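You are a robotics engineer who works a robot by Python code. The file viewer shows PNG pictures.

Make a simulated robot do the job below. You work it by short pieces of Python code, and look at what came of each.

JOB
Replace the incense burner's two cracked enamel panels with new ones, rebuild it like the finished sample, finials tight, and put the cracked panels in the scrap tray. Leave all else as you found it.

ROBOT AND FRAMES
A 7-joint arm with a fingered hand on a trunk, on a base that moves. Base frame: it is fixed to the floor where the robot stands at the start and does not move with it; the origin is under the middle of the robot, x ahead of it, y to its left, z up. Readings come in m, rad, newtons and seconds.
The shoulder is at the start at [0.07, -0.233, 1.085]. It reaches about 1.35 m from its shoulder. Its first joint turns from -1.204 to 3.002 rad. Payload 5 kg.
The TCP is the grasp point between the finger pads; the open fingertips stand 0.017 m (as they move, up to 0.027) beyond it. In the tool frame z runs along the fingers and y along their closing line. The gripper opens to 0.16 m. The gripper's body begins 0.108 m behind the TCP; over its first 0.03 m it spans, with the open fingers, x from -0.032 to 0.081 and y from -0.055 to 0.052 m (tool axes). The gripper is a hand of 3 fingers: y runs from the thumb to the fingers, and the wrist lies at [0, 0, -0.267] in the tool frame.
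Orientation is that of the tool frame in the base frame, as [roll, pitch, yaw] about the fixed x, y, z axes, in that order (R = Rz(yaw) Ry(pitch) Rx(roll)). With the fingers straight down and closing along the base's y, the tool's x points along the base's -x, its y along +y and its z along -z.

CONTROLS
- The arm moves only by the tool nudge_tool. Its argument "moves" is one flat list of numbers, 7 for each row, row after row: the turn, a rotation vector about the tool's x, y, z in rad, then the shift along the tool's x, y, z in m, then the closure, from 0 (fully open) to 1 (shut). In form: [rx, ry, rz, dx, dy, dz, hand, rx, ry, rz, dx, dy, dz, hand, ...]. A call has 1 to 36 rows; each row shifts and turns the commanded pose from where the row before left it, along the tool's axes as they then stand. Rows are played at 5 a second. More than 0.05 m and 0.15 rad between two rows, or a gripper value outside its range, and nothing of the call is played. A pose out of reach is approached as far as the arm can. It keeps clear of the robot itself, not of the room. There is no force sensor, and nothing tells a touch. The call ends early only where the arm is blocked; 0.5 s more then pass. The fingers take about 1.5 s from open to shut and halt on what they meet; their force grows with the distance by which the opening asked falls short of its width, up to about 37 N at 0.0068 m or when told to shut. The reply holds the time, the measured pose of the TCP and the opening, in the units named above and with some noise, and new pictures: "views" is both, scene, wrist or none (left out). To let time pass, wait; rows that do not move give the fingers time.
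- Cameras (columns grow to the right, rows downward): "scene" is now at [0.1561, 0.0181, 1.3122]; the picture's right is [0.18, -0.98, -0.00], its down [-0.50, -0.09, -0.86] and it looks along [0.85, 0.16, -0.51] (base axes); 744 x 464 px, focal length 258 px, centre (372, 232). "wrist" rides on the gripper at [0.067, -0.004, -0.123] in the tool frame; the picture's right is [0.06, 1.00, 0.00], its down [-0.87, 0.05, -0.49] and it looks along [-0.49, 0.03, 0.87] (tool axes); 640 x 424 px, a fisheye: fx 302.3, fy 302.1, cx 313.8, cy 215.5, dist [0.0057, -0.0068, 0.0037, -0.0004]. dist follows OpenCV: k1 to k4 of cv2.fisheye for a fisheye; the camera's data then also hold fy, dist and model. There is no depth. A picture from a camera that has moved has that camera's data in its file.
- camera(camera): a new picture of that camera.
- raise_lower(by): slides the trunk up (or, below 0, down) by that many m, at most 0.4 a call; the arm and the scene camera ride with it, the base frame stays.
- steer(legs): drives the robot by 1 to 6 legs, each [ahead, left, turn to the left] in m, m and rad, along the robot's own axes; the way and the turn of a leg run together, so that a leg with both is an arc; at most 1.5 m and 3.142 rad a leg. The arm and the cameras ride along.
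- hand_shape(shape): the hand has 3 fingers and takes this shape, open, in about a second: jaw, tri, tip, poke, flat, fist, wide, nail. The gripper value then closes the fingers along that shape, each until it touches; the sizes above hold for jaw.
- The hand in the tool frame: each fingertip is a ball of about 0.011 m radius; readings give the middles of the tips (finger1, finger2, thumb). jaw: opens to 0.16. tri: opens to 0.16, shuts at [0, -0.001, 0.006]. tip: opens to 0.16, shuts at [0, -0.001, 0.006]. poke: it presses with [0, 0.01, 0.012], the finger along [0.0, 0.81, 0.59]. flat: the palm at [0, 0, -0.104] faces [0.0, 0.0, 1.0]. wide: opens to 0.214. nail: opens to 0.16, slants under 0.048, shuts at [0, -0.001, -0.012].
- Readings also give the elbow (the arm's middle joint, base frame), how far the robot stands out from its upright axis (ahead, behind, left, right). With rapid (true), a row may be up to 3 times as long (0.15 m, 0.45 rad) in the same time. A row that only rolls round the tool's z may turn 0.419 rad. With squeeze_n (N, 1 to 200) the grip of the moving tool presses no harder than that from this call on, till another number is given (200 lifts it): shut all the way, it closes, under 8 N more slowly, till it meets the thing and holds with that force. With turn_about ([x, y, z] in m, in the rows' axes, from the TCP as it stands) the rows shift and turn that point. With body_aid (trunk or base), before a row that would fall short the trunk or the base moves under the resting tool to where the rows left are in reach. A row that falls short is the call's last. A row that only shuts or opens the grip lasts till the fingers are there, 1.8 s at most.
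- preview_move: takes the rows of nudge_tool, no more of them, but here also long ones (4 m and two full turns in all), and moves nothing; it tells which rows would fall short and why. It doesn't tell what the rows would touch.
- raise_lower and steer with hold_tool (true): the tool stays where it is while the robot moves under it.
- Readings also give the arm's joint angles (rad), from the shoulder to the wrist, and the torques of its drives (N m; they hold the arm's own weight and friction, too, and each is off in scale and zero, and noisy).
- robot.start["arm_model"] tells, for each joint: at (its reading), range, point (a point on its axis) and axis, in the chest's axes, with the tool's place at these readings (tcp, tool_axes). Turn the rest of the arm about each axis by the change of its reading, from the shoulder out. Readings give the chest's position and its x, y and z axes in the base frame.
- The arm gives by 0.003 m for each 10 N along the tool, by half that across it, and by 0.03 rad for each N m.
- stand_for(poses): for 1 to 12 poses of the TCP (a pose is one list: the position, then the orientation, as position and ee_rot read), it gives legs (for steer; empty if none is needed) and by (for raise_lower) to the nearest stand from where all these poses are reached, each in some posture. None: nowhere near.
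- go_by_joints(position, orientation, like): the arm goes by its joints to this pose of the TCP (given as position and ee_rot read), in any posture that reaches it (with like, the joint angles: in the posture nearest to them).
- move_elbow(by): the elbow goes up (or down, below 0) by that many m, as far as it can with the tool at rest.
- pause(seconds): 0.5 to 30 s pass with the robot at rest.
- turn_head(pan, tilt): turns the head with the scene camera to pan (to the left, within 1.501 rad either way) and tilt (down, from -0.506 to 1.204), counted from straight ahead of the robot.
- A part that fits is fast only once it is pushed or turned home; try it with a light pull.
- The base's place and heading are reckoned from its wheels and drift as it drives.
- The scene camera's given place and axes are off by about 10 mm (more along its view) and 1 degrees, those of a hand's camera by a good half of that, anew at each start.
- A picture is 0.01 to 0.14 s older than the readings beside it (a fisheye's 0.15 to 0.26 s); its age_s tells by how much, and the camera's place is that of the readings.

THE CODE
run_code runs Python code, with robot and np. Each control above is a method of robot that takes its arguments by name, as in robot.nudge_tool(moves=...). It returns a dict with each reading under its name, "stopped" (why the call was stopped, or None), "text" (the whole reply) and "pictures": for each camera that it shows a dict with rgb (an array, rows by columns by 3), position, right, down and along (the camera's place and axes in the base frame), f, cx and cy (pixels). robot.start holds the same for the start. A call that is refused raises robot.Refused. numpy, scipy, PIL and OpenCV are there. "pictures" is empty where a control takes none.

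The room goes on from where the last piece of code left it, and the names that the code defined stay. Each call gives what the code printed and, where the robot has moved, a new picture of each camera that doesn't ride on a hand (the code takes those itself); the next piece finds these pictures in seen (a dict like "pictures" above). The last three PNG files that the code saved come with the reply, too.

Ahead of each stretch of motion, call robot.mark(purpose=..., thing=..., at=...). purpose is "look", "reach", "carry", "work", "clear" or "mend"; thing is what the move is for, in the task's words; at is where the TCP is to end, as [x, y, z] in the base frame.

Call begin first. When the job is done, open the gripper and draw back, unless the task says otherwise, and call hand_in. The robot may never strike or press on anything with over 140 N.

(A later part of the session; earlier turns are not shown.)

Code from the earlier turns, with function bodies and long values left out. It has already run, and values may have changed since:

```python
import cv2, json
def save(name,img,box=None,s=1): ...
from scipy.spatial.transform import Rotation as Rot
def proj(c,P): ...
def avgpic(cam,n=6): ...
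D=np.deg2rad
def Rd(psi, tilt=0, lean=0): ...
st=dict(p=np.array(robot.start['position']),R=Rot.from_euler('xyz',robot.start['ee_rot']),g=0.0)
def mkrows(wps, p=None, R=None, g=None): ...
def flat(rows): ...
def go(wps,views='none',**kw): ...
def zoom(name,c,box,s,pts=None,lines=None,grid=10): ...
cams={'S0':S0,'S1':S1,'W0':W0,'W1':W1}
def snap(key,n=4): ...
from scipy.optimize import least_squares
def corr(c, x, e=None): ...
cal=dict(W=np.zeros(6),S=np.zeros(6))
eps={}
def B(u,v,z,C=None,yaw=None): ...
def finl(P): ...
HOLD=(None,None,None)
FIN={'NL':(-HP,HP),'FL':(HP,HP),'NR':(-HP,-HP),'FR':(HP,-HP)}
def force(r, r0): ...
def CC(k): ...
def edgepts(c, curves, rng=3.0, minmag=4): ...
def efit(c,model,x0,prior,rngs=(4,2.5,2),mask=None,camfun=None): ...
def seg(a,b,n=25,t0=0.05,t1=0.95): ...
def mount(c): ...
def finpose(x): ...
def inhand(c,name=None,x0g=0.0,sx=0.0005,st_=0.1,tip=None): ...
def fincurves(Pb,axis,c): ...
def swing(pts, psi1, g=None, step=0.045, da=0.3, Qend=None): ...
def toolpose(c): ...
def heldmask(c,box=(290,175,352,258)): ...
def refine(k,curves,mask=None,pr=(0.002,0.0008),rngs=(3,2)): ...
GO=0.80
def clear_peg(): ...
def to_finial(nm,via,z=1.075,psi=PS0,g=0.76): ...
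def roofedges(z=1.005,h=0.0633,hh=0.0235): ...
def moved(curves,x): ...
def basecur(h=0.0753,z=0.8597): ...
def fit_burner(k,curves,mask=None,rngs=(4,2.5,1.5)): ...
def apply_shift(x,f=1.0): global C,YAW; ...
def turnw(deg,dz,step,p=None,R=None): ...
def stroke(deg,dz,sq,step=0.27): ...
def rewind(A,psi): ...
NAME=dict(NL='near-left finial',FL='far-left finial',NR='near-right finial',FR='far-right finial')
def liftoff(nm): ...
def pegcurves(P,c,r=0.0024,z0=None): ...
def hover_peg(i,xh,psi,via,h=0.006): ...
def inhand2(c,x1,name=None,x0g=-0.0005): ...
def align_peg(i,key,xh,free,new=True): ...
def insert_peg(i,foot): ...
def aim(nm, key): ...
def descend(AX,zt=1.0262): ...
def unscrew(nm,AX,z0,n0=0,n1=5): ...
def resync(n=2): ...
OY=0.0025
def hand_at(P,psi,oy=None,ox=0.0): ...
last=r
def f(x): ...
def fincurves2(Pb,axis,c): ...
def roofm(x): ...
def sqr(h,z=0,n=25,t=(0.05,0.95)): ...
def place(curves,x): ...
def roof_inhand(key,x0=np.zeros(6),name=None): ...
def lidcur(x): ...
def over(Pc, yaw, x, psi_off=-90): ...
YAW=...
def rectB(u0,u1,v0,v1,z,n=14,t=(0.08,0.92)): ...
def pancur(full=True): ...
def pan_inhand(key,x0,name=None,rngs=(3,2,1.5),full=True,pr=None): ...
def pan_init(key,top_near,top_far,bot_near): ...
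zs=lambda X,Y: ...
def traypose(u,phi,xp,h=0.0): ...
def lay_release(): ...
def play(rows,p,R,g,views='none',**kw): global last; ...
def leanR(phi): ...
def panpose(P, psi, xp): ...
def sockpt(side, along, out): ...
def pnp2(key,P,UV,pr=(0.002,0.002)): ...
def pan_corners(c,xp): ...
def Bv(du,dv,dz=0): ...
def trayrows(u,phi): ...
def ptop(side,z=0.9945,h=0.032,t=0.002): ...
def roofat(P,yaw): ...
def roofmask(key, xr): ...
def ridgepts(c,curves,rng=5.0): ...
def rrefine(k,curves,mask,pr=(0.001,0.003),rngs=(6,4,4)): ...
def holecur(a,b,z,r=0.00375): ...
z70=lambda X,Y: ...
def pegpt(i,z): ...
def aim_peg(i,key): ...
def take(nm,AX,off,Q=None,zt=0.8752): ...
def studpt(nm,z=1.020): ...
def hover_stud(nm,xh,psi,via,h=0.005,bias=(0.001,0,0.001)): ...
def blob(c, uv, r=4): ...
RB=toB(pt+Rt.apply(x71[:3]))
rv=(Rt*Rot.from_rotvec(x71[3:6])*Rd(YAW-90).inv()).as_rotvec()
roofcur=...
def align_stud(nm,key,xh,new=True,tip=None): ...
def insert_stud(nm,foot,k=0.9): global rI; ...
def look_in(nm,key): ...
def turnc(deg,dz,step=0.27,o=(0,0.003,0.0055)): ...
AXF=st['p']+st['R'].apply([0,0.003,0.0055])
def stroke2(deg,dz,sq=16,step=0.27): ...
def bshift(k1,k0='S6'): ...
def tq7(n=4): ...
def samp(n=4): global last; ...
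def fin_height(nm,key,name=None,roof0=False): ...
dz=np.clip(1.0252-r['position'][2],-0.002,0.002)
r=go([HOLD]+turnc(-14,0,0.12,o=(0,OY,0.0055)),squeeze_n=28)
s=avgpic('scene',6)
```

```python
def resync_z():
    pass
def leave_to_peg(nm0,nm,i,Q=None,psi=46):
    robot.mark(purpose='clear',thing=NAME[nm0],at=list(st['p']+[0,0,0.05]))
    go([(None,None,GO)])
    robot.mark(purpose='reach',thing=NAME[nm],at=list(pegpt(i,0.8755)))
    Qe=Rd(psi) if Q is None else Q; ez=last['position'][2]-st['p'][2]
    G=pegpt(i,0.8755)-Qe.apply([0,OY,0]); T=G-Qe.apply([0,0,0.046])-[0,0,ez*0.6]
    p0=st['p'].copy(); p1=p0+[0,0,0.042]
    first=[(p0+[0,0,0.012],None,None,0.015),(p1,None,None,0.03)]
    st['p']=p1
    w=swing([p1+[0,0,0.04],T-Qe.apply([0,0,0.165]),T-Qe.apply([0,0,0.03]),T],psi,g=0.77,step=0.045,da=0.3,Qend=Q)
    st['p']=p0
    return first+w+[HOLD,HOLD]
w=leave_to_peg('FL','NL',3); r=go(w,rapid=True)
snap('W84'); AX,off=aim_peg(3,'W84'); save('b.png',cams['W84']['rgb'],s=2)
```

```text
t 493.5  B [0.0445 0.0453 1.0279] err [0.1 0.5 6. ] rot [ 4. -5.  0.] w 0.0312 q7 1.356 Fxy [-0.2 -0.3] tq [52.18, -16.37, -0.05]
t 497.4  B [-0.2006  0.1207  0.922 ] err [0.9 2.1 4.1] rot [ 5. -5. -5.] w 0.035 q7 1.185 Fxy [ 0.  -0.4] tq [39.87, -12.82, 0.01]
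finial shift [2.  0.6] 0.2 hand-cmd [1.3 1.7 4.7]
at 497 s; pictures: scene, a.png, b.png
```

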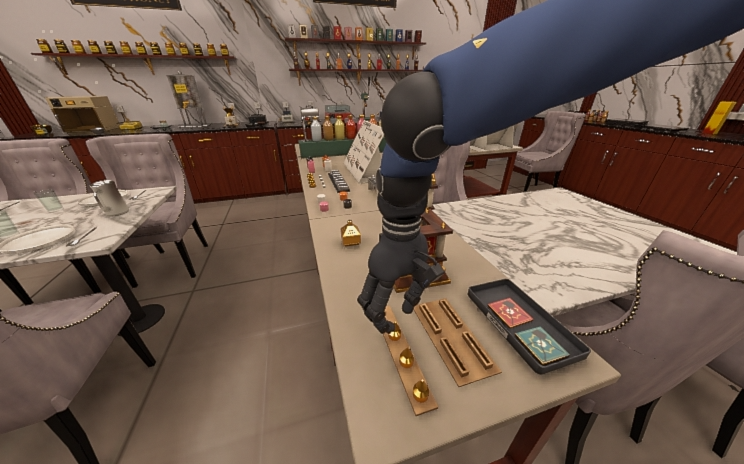

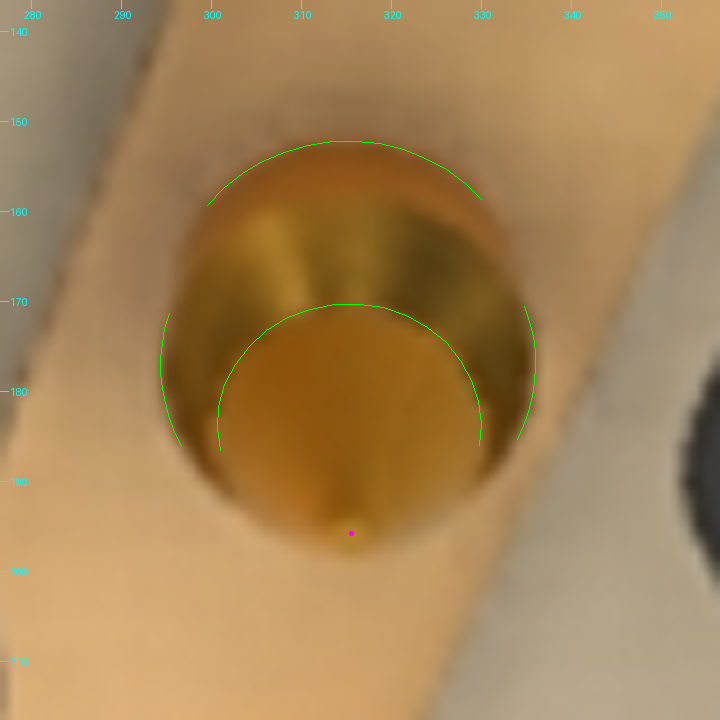

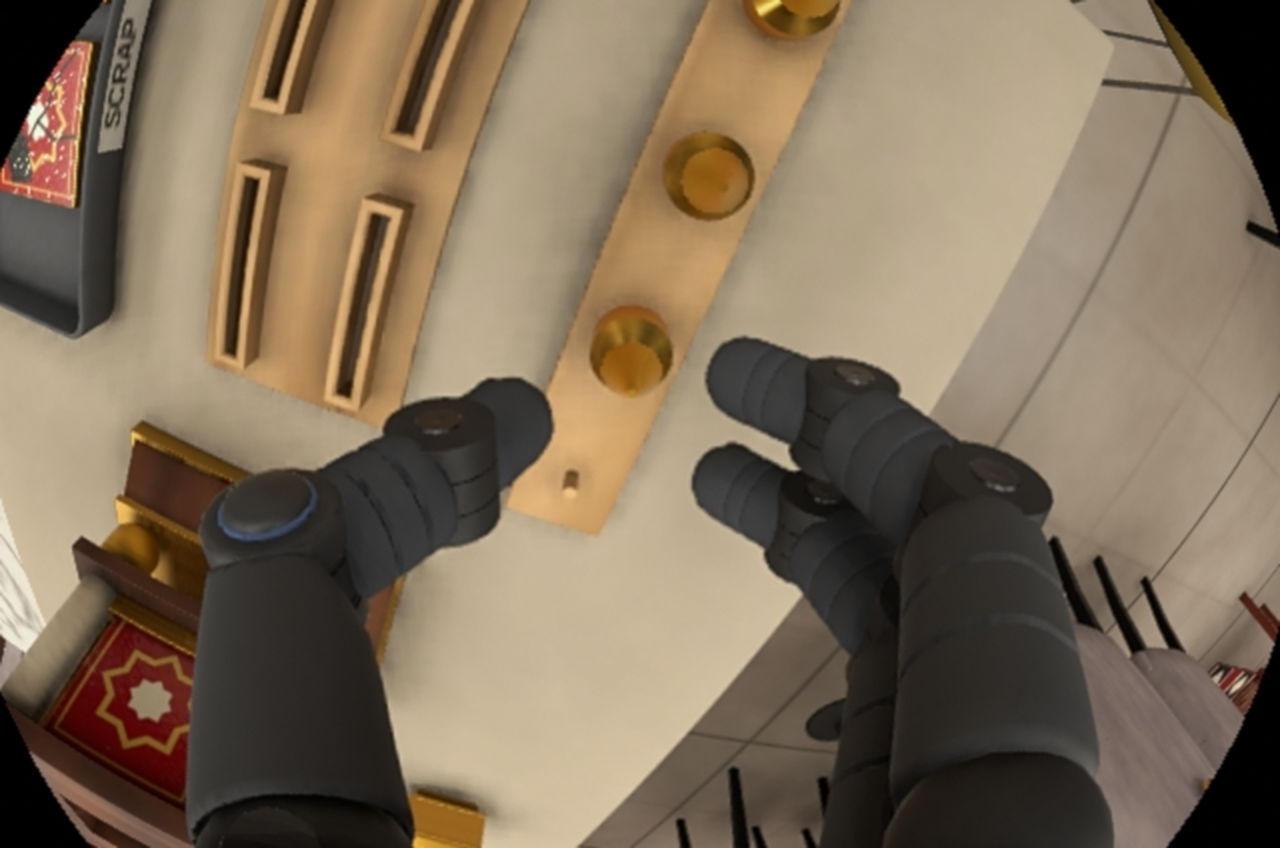

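```python
take('NL',AX,off)
c=snap('W85'); xh=inhand(c,'a.png',x0g=-0.0005); print((xh*1000).round(1))
```

```text
t 498.9  B [-0.2019  0.1196  0.8733] err [-0.3  1.9  3.6] rot [ 6. -2. -4.] w 0.0352 q7 1.199 Fxy [-0.4  1.1] tq [38.83, -9.22, -0.11]
t 500.8  B [-0.202   0.1202  0.8737] err [-0.6  2.4  4. ] rot [ 7. -0. -5.] w 0.0176 q7 1.199 Fxy [-2.9  3.2] tq [40.44, -9.68, -0.03]
t 502.6  B [-0.2014  0.1184  0.9129] err [0.7 1.  3.2] rot [ 4. -5. -6.] w 0.0171 q7 1.187 Fxy [0.6 0.1] tq [40.64, -12.91, 0.04]
[ 2.3 -4.1 -6.2]
[-0.8  3.   6.4 16.  96. ]
at 503 s; pictures: scene, a.png
```

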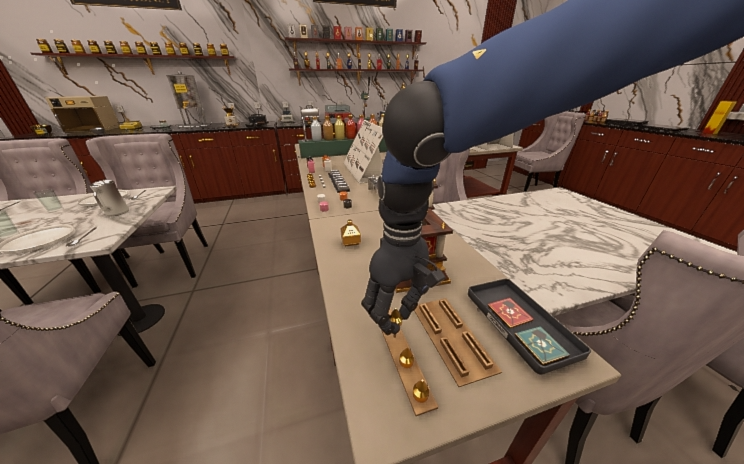

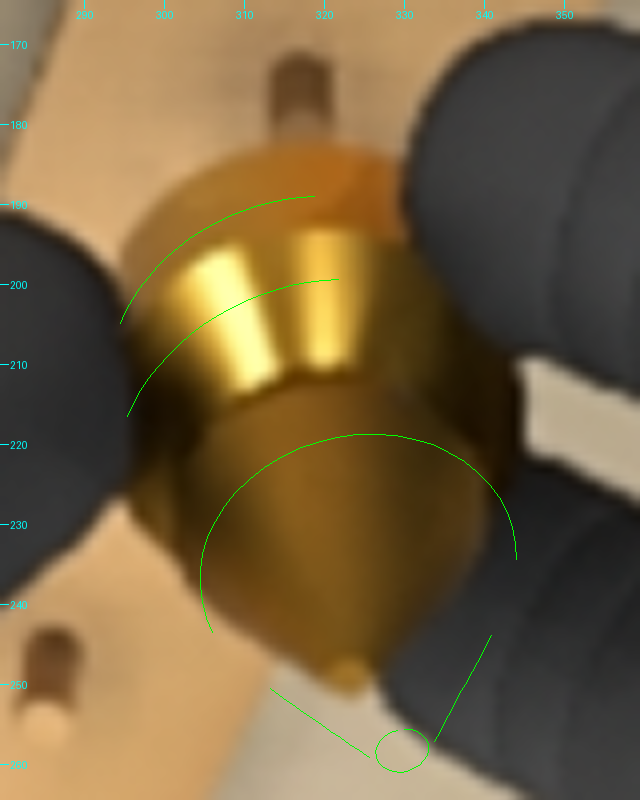

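```python
xh=inhand(cams['W85'],'b.png',x0g=-0.0005,tip=(323.1,249.0)); print((xh*1000).round(1))
assert abs(xh[3])<0.08 and abs(xh[4])<0.08
st['p']=st['p']+[0.0005,0.001,0.0035]     # re-base my bookkeeping on the measured pose
r=hover_stud('NL',xh,240,[st['p']+[0.01,0,0.10],B(-0.12,0.08,1.10)],bias=(0.0005,-0.0005,0.001))
snap('W86',6); foot,xh=align_stud('NL','W86',xh,new=False)
```

```text
[ -0.6   2.7  13.4 -17.   50.9]
t 507.0  B [-0.0498  0.0498  1.0434] err [-2.3 -0.7  0.6] rot [ 9. -6. -3.] w 0.017 q7 -2.548 Fxy [-0.4  0.3] tq [41.94, -18.62, -0.04]
cam [17.8 -5.9 -1.8  3.1 -0.7 -0.6] 0.1 inhand [ -0.2   2.6  12.9 -23.3  58.3] foot-stud mm [ 0.2 -0.5  4.7] axis [ -10.  -30. 1000.]
at 507 s; pictures: scene, b.png, a.png
```

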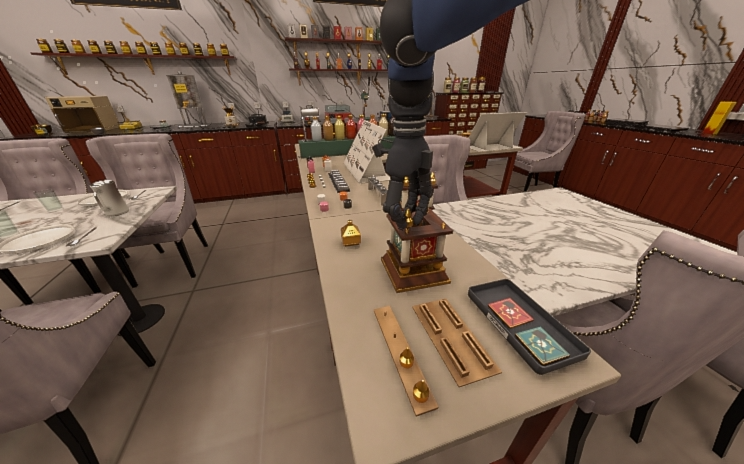

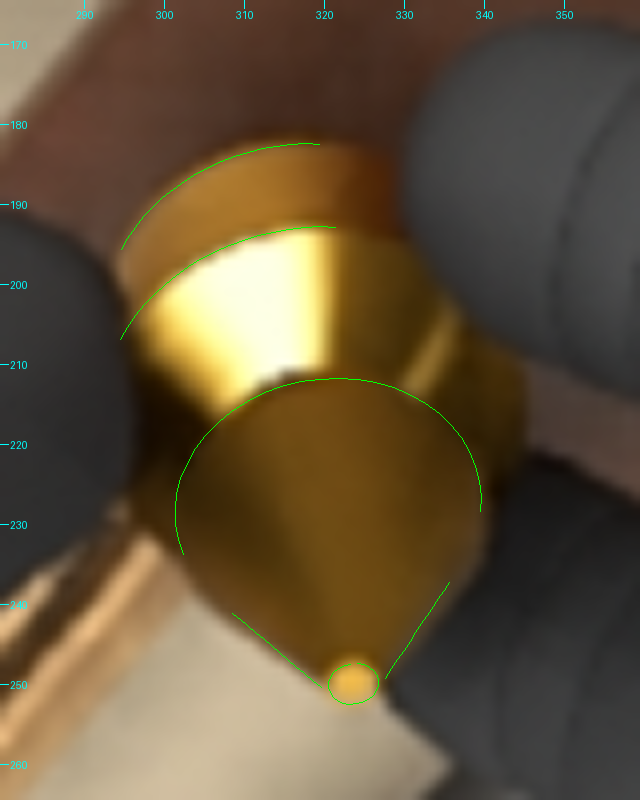

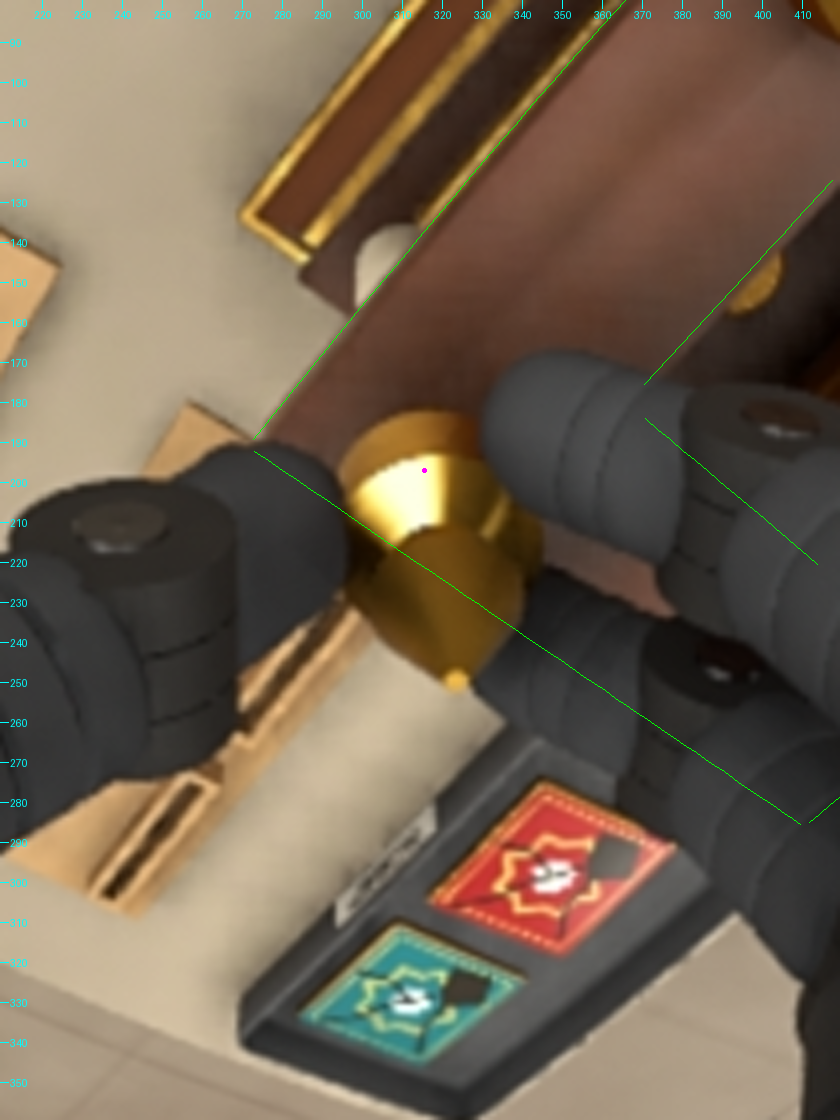

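```python
c0=corr(cams['W86'],cal['W'])
trim=basecur(0.0741)
zoom('a.png',c0,(240,0,580,270),4,lines=roofcur+trim+finl(studpt('FL',1.0058))[:6],pts=[studpt(n) for n in FIN])
c=CC('W86'); zoom('b.png',c,(240,0,580,270),4,lines=roofcur+trim,pts=[studpt(n) for n in FIN])
pt,Rt=toolpose(c0); print('raw foot-stud',((pt+Rt.apply(finpose(xh)[0])-studpt('NL'))*1000).round(1))
```

```text
raw foot-stud [-3.  -0.2  5.3]
at 507 s; pictures: a.png, b.png
```

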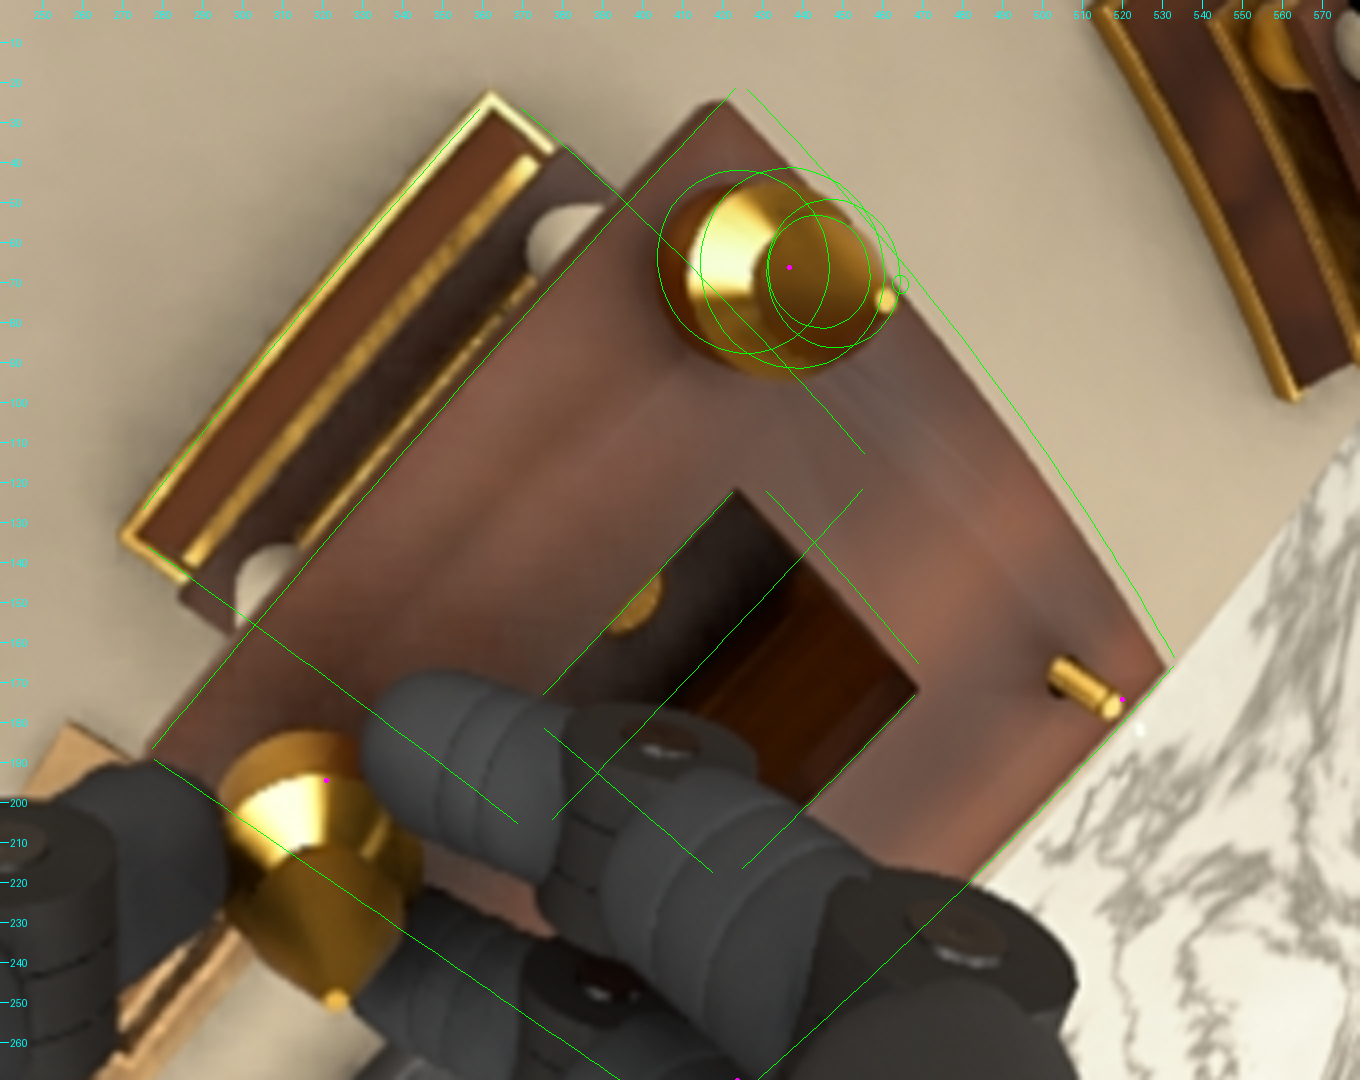

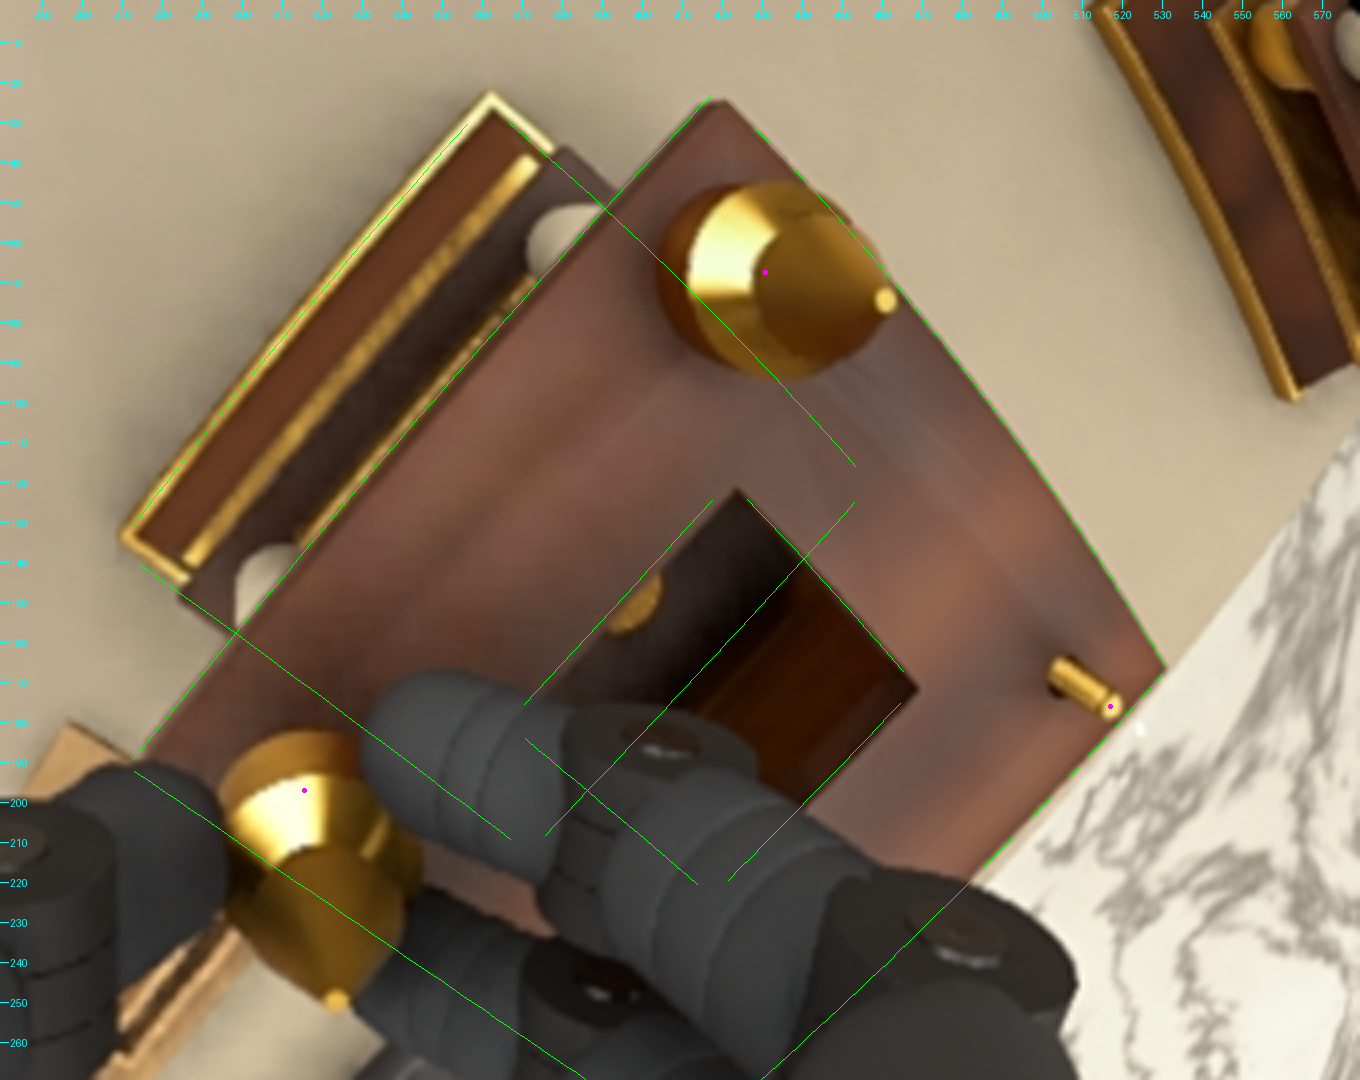

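```python
TH=0.0085
def roofsil(c):
    Rr=Rot.from_euler('z',D(YAW)+rv[2]); c0_=B(*RB); pc=Rr.inv().apply(c['position']-c0_); out=[]
    nrm=[(0,-1),(1,0),(0,1),(-1,0)]
    for L,n in zip(sqr(0.0639,n=50,t=(0.03,0.97)),nrm):
        dd=pc[0]*n[0]+pc[1]*n[1]-0.0639
        out.append(Rr.apply(L-[0,0,TH if dd>0 else 0])+c0_)
    for L in sqr(0.0243,n=16,t=(.08,.92)): out.append(Rr.apply(L)+c0_)
    return out
def burnercam(key,tips=(),name='a.png',done=(),box=None):
    c0=corr(cams[key],cal['W']); hm=heldmask(c0); sil=roofsil(c0); trim=basecur(0.0741); e=np.zeros(6)
    prior=np.array([0.002,0.002,0.012,0.003,0.003,0.001]); P=np.array([t[0] for t in tips]).reshape(-1,3); UV=np.array([t[1] for t in tips]).reshape(-1,2)
    for it,rng in enumerate((6,4,2.5,1.5)):
        cc=corr(c0,np.zeros(6),e)
        m=np.zeros((424,640),np.uint8)
        for hh,zz in ((0.0639,1.006),(0.0639,0.997),(0.066,0.925)): cv2.fillPoly(m,[proj(cc,np.vstack([seg(a[0],a[-1],12,0,1) for a in [np.array([B(*q[0][:2],zz),B(*q[-1][:2],zz)]) for q in sqr(hh,t=(0,1))]])).round().astype(np.int32)],1)
        fm=np.zeros_like(m)
        for n_ in done: cv2.fillConvexPoly(fm,cv2.convexHull(proj(cc,np.vstack(finl(studpt(n_,1.0058)))).round().astype(np.int32)),1)
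        m=cv2.dilate(m|fm,np.ones((7,7),np.uint8))>0; fm=cv2.dilate(fm,np.ones((9,9),np.uint8))>0
        at=lambda M,u: M[np.clip(u[:,1].round().astype(int),0,423),np.clip(u[:,0].round().astype(int),0,639)]
        ins=lambda u:(u[:,0]>5)&(u[:,0]<635)&(u[:,1]>5)&(u[:,1]<419)
        E=[(u,n,ok&hm(u)&~at(fm,u)&ins(u)) for u,n,ok in edgepts(cc,sil,rng)]+[(u,n,ok&hm(u)&~at(m,u)&ins(u)) for u,n,ok in ridgepts(cc,trim,max(rng,4))]
        def f(e):
            cc=corr(c0,np.zeros(6),e)
            return np.concatenate([(((proj(cc,L)-u)*n).sum(1))[ok]/(1.0 if it<2 else 0.6) for L,(u,n,ok) in zip(sil+trim,E)]+[e/prior*1.5]+([((proj(cc,P)-UV)/0.25).ravel()] if len(P) else []))
        e=least_squares(f,e,loss='soft_l1' if it<2 else 'cauchy',x_scale=0.001).x
    eps[key]=e; c=CC(key)
    print('cam',(e*1000).round(1),'curves',[(int(ok.sum()),round(float(np.median((((proj(c,L)-u)*n).sum(1))[ok])),1)) if ok.any() else 0 for L,(u,n,ok) in zip(sil+trim,E)],'tips',(proj(c,P)-UV).round(1).tolist() if len(P) else '')
    if name:
        uv=proj(c,np.vstack(sil+trim)); box=box or (int(max(0,uv[:,0].min()-10)),int(max(0,uv[:,1].min()-10)),int(min(640,uv[:,0].max()+10)),int(min(424,uv[:,1].max()+10)))
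        zoom(name,c,box,3,lines=sil+trim,pts=[studpt(n) for n in FIN]+[studpt(n,1.048) for n in done])
    return c
def footerr(nm,key,xh):
    pt,Rt=toolpose(CC(key)); Pb,ax=finpose(xh); foot=pt+Rt.apply(Pb)
    print('foot-stud mm',((foot-studpt(nm))*1000).round(1),'axis',(Rt.apply(ax)*1000).round(0)); return foot
# check on the first finial, where I know the answer: on the stud in W78
for k,xx in (('W74',np.array([0,3.15,14.6,-13,26])/1000),('W78',np.array([0.2,3.1,14.2,-15,42])/1000)):
    burnercam(k,name=None); footerr('FL',k,xx)
c=cams['W86']; burnercam('W86',[(studpt('FR'),blob(c,(517.5,176),3)),(studpt('FL',1.048),blob(c,(460.7,74.3),4))],done=['FL']); foot=footerr('NL','W86',xh)
```

```text
cam [-1.1 -4.1 -0.8  0.3  0.9  0.5] curves [(24, -0.1), (1, 0.3), (16, 0.0), (40, 0.2), (11, 0.0), 0, (6, 0.2), (16, -0.2), 0, (30, 0.1), (30, -0.1), (1, 1.1)] tips 
foot-stud mm [0.5 1.  6.9] axis [ -15.   -1. 1000.]
cam [-1.9 -4.1 -2.7  0.1  0.7 -0.2] curves [(22, -0.1), (6, 0.5), (6, -0.4), (38, 0.2), (13, -0.0), 0, (12, 0.2), (16, -0.1), 0, (29, 0.1), (30, -0.1), 0] tips 
foot-stud mm [ -0.1   1.1 -10.2] axis [  -1.  -12. 1000.]
cam [ 1.3  0.4 -5.1  2.4  1.8  0.8] curves [(22, 0.1), (39, 0.0), (48, -0.0), 0, (9, -0.1), (16, 0.1), (13, 0.0), 0, 0, (2, -0.1), (30, 0.0), (2, 1.4)] tips [[-0.3, 0.6], [-1.5, 0.7]]
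foot-stud mm [-0.6  1.7  6.1] axis [  -4.  -13. 1000.]
at 507 s; pictures: a.png
```

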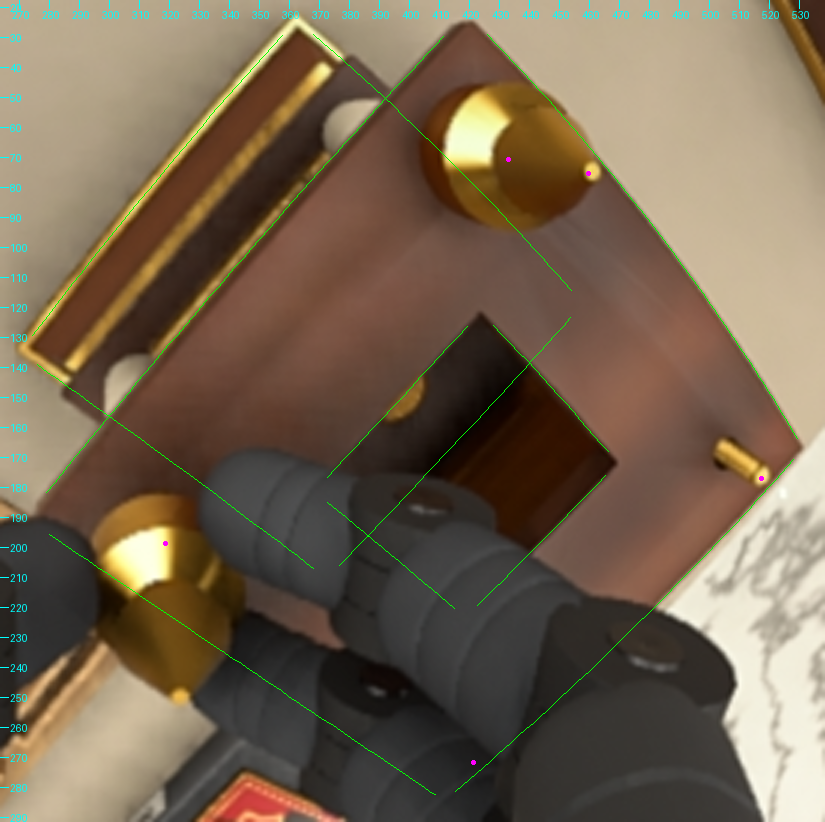

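```python
BIAS=np.array([0.0001,0.0010,0])
ok=insert_stud('NL',foot-BIAS,k=1.0)
c=snap('W87'); x3=inhand2(c,xh,'a.png'); print((x3*1000).round(1))
```

```text
t 508.4  B [-0.0476  0.0492  1.0335] err [-0.8  0.5  0.8] rot [ 9. -6. -3.] w 0.017 q7 -2.545 Fxy [-0.6  0.8] tq [42.94, -18.93, -0.03]
[-0.1  0.6 -1.1] dz -0.0099 asked -0.0101
[ -0.6   2.7  13.8 -36.3  56.5]
at 508 s; pictures: scene, a.png
```

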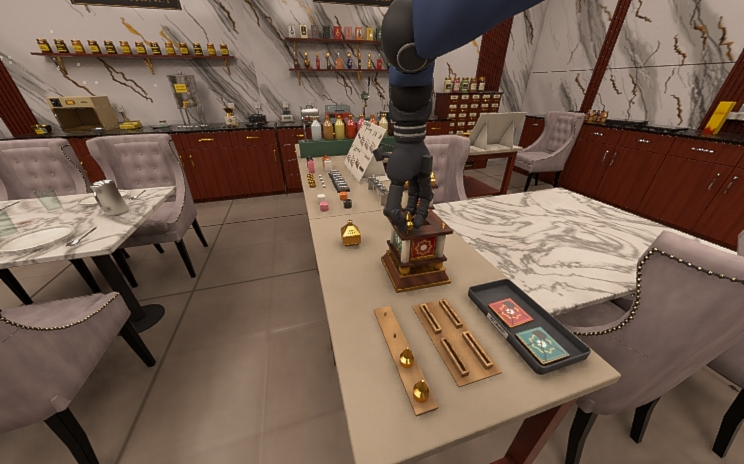

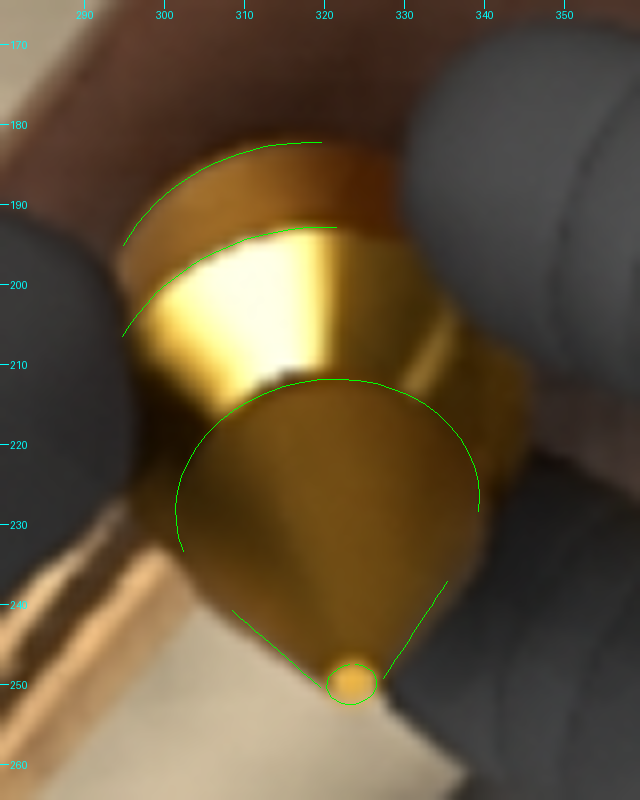

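```python
p=st['p'].copy(); r=go([(p+[0,0,-0.005],None,None,0.0025),(p+[0,0,-0.0072],None,None,0.0012),HOLD]); print(force(r,rI).round(1))
c=snap('W88'); x3=inhand2(c,xh,'a.png'); print((x3*1000).round(1),(xh*1000).round(1))
burnercam('W88',done=['FL'],name=None); footerr('NL','W88',x3)
```

```text
t 509.5  B [-0.048   0.0481  1.0272] err [-0.7 -0.7  1.7] rot [ 9. -6. -3.] w 0.0168 q7 -2.539 Fxy [-0.6  2.3] tq [40.36, -16.73, 0.01]
[0.  1.5 4.4]
[ -0.5   2.5  13.2 -29.   58.9] [ -0.4   2.6  13.1 -20.1  54.6]
cam [ 2.3  0.7 -4.6  1.6  1.6  1.1] curves [(23, 0.1), (37, 0.0), (31, -0.1), 0, (8, -0.2), (16, -0.0), (9, 0.2), 0, 0, (2, -0.1), (30, 0.1), (2, 1.4)] tips 
foot-stud mm [  0.5   0.8 -10.4] axis [  -5.  -24. 1000.]
at 510 s; pictures: scene, a.png
```

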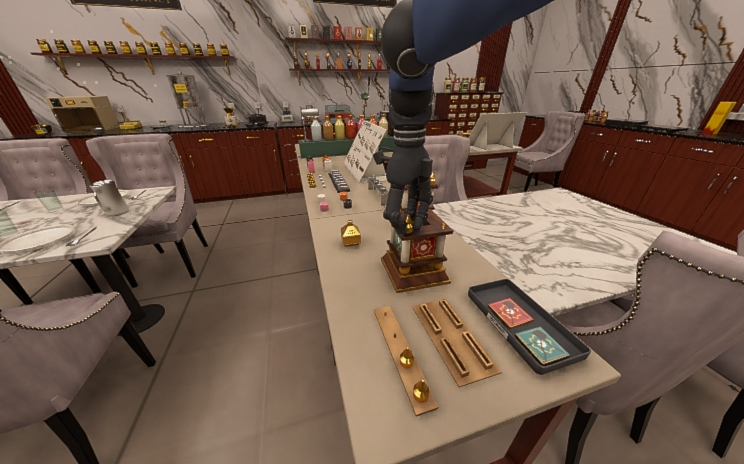

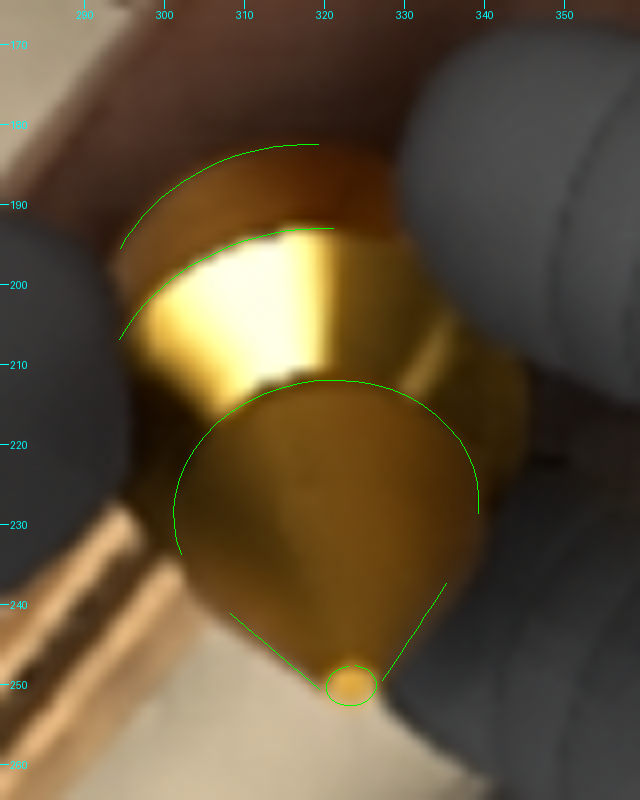

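```python
KEYN=[89]
def nk():
    KEYN[0]+=1; return 'W%d'%(KEYN[0]-1)
def first_stroke(nm,xh,deg=-315):
    global AXF
    o=(xh[0]*0.5,xh[1],0.0055); AXF=st['p']+st['R'].apply(o)
    robot.mark(purpose='work',thing=NAME[nm],at=list(B(*FIN[nm],1.025)))
    r=go(turnc(deg,-0.0007,o=o),rapid=True); k=nk(); snap(k); return fin_height(nm,k,'a.png')
def next_stroke(nm,zt,psi=240,deg=-315,sq=16,tail=None):
    ez=last['position'][2]-st['p'][2]
    r=rewind([AXF[0],AXF[1],zt-ez],psi); dz=np.clip(zt-r['position'][2],-0.003,0.003)
    pre=[(st['p']+[0,0,dz],None,None)] if abs(dz)>0.0008 else []
    p0=st['p'].copy()
    if pre: st['p']=p0+[0,0,dz]
    w=turnc(deg,deg/360*0.001,0.27,o=(0,OY,0.0055)); st['p']=p0
    r=go(pre+[(None,None,1.0)]+w,rapid=True,squeeze_n=sq); k=nk(); snap(k); return fin_height(nm,k,'a.png')
fin_height('NL','W88')
h1=first_stroke('NL',x3)
h2=next_stroke('NL',1.0275)
```

```text
W88 n 128 cam [ 0.3 -3.3 -7.6  1.7  1.9  0.4] height mm 2.43 side -0.21 48
t 514.3  B [-0.0494  0.0464  1.0262] err [-0.7 -0.8  1.4] rot [ 7. -4. -8.] w 0.0174 q7 2.873 Fxy [-0.5  6.9] tq [46.41, -15.63, -0.12]
W89 n 113 cam [-0.1 -6.   9.   1.   1.  -0.8] height mm 3.13 side -0.54 55
t 518.7  B [-0.0484  0.0491  1.0284] err [-1.6  0.4  2.3] rot [ 5. -7.  2.] w 0.0336 q7 -2.328 Fxy [-0.4  0.1] tq [37.18, -19.78, 0.11]
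t 524.6  B [-0.0511  0.0462  1.0267] err [-2.5 -1.4  2.4] rot [10. -7. -8.] w 0.0156 q7 2.843 Fxy [-0.  -1.4] tq [49.59, -16.32, -0.09]
W90 n 97 cam [-0.2 -0.4 -0.2  0.7  0.8 -0.1] height mm 2.21 side -0.8 68
at 525 s; pictures: scene, a.png
```

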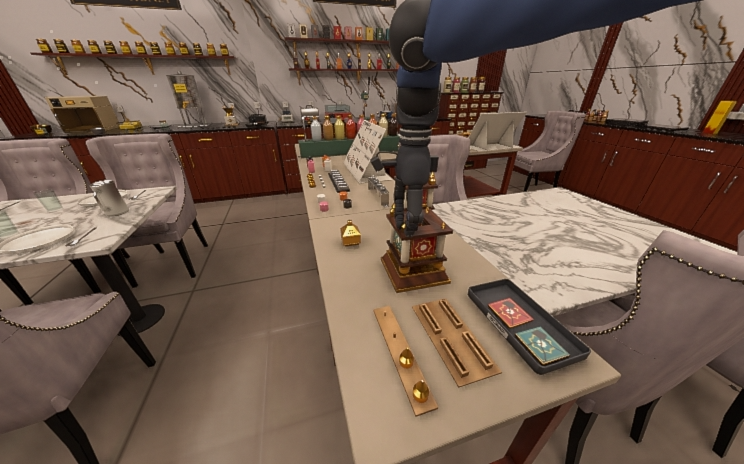

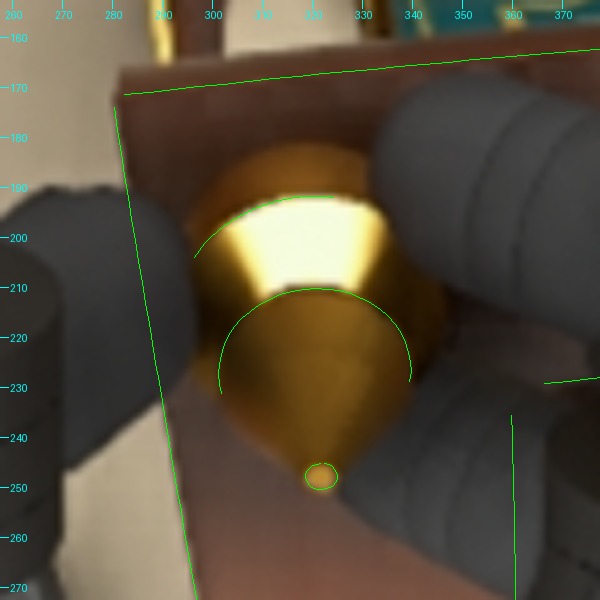

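```python
AXF=AXF+[0.0004,0.0002,0]
h3=next_stroke('NL',1.0268); h4=next_stroke('NL',1.026)
h5=next_stroke('NL',1.0252,deg=-285,sq=20); samp(2)
```

```text
t 529.0  B [-0.0481  0.0486  1.0275] err [-1.5 -0.1  3.1] rot [ 7. -6. -3.] w 0.0317 q7 -2.316 Fxy [0.2 0.1] tq [37.98, -20.8, -0.1]
t 534.9  B [-0.0501  0.0484  1.0263] err [-2.9  0.8  2.8] rot [  8. -10.  -9.] w 0.0152 q7 2.848 Fxy [-3.8  1.5] tq [49.87, -19.43, -0.12]
W91 n 103 cam [ 0.6  0.6  5.2  1.5 -0.4  0.8] height mm 1.05 side -0.51 65
t 539.3  B [-0.0467  0.0481  1.026 ] err [0.  0.  2.8] rot [  6. -10.   3.] w 0.0328 q7 -2.327 Fxy [-0.2 -0.3] tq [37.05, -20.65, 0.05]
t 545.1  B [-0.0499  0.0468  1.0243] err [-2.1 -0.6  2. ] rot [ 1. -4. -5.] w 0.0151 q7 2.843 Fxy [-3.4 -3.2] tq [50.01, -19.56, 0.01]
W92 n 108 cam [ 0.6 -8.4 39.1  2.2  1.7  0.2] height mm 0.11 side -0.52 66
t 549.5  B [-0.0472  0.0487  1.0272] err [-0.7  0.4  4. ] rot [ 7. -7. -2.] w 0.0323 q7 -2.316 Fxy [0.  0.6] tq [36.98, -21.68, -0.08]
t 555.2  B [-0.0506  0.0471  1.0253] err [-3.5  0.5  4.9] rot [-0.  0.  3.] w 0.0141 q7 2.321 Fxy [-4.9  0.2] tq [49.52, -19.93, 0.37]
W93 n 112 cam [ -1.4 -17.1  29.8   3.3  -0.9  -0.9] height mm -0.27 side 0.14 45
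t 555.8 tq7 [0.37, 0.23, 0.28] mean 0.29 rz [3. 3. 4.]
at 556 s; pictures: scene, a.png
```

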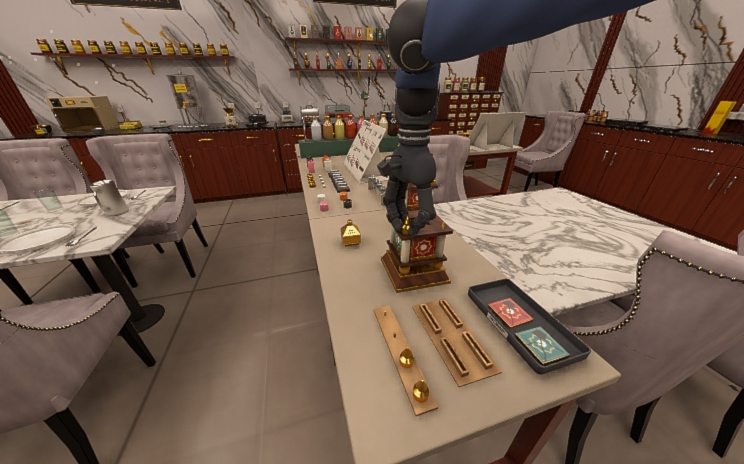

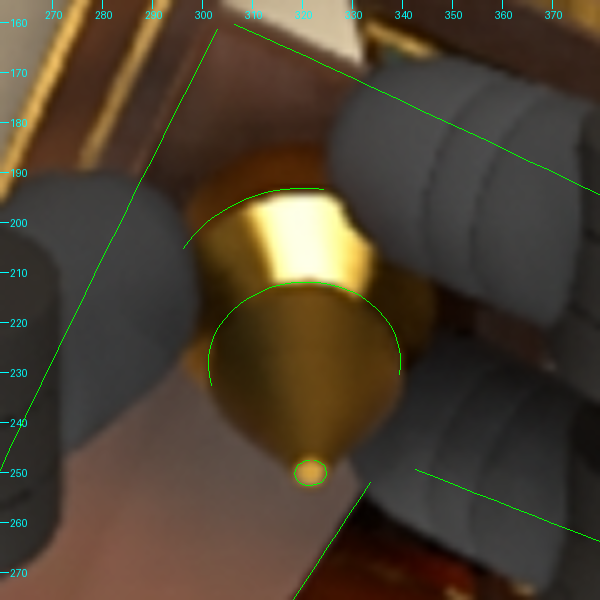

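```python
r=go([HOLD]+turnc(-14,0,0.12,o=(0,OY,0.0055)),squeeze_n=27); samp(2)
s=avgpic('scene',6); cams['S9']=s; bshift('S9')
```

```text
t 557.1  B [-0.0502  0.0479  1.025 ] err [-3.1  0.9  4.6] rot [ 6. -5.  6.] w 0.0137 q7 2.559 Fxy [-6.5  5.3] tq [49.38, -20.42, 0.25]
t 557.6 tq7 [0.25, 0.25, 0.21] mean 0.24 rz [6. 6. 6.]
tray [ 0.11 -0.03  1.  ] NL corner [0.03 0.1 ] NR corner [0.06 0.06] FL corner [-0.04  0.2 ]
at 558 s; pictures: scene
```

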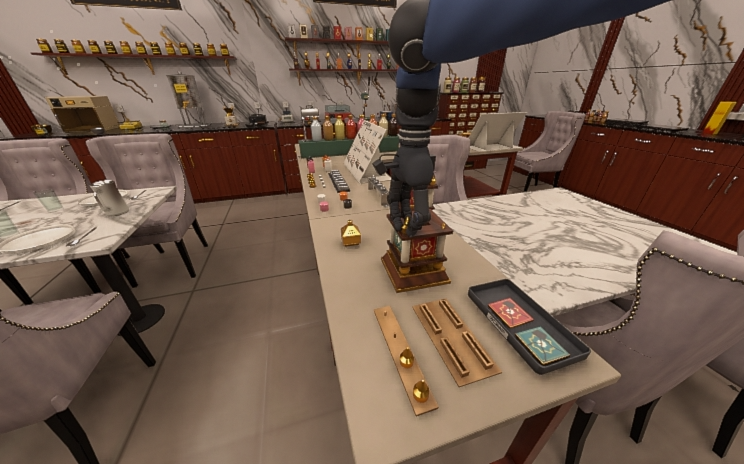

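```python
st['p']=st['p']+[-0.001,0.0005,0.004]
w=leave_to_peg('NL','NR',2)
rows=mkrows(w)[0]; pr_=robot.preview_move(moves=flat(rows[:36]))['text']; print(len(rows),pr_[:200])
assert 'every row is in reach' in pr_
r=go(w,rapid=True); print(r['joint angles'])
k=nk(); snap(k); AX,off=aim_peg(2,k); save('b.png',cams[k]['rgb'],s=2)
```

```text
t 558.8  B [-0.0487  0.0466  1.0247] err [-0.2 -0.2  0.3] rot [ 6. -6.  1.] w 0.0335 q7 2.564 Fxy [ 0.1 -0.1] tq [47.76, -14.94, 0.01]
17 every row is in reach
fingertips at the last pose, as now bent (base frame): [[0.424, 0.025, 0.915], [0.445, 0.047, 0.915], [0.474, -0.002, 0.916]]
t 562.4  B [-0.2626  0.1154  0.9205] err [-0.5 -0.6 -0.8] rot [ 1. -6.  3.] w 0.0361 q7 1.288 Fxy [-0.3 -0.1] tq [36.12, -12.49, 0.01]
[2.428, 0.304, -1.957, 2.391, -0.902, 0.476, 1.288]
finial shift [ 1. -1.] 0.22 hand-cmd [-1.7 -0.9 -1.4]
at 562 s; pictures: scene, a.png, b.png
```

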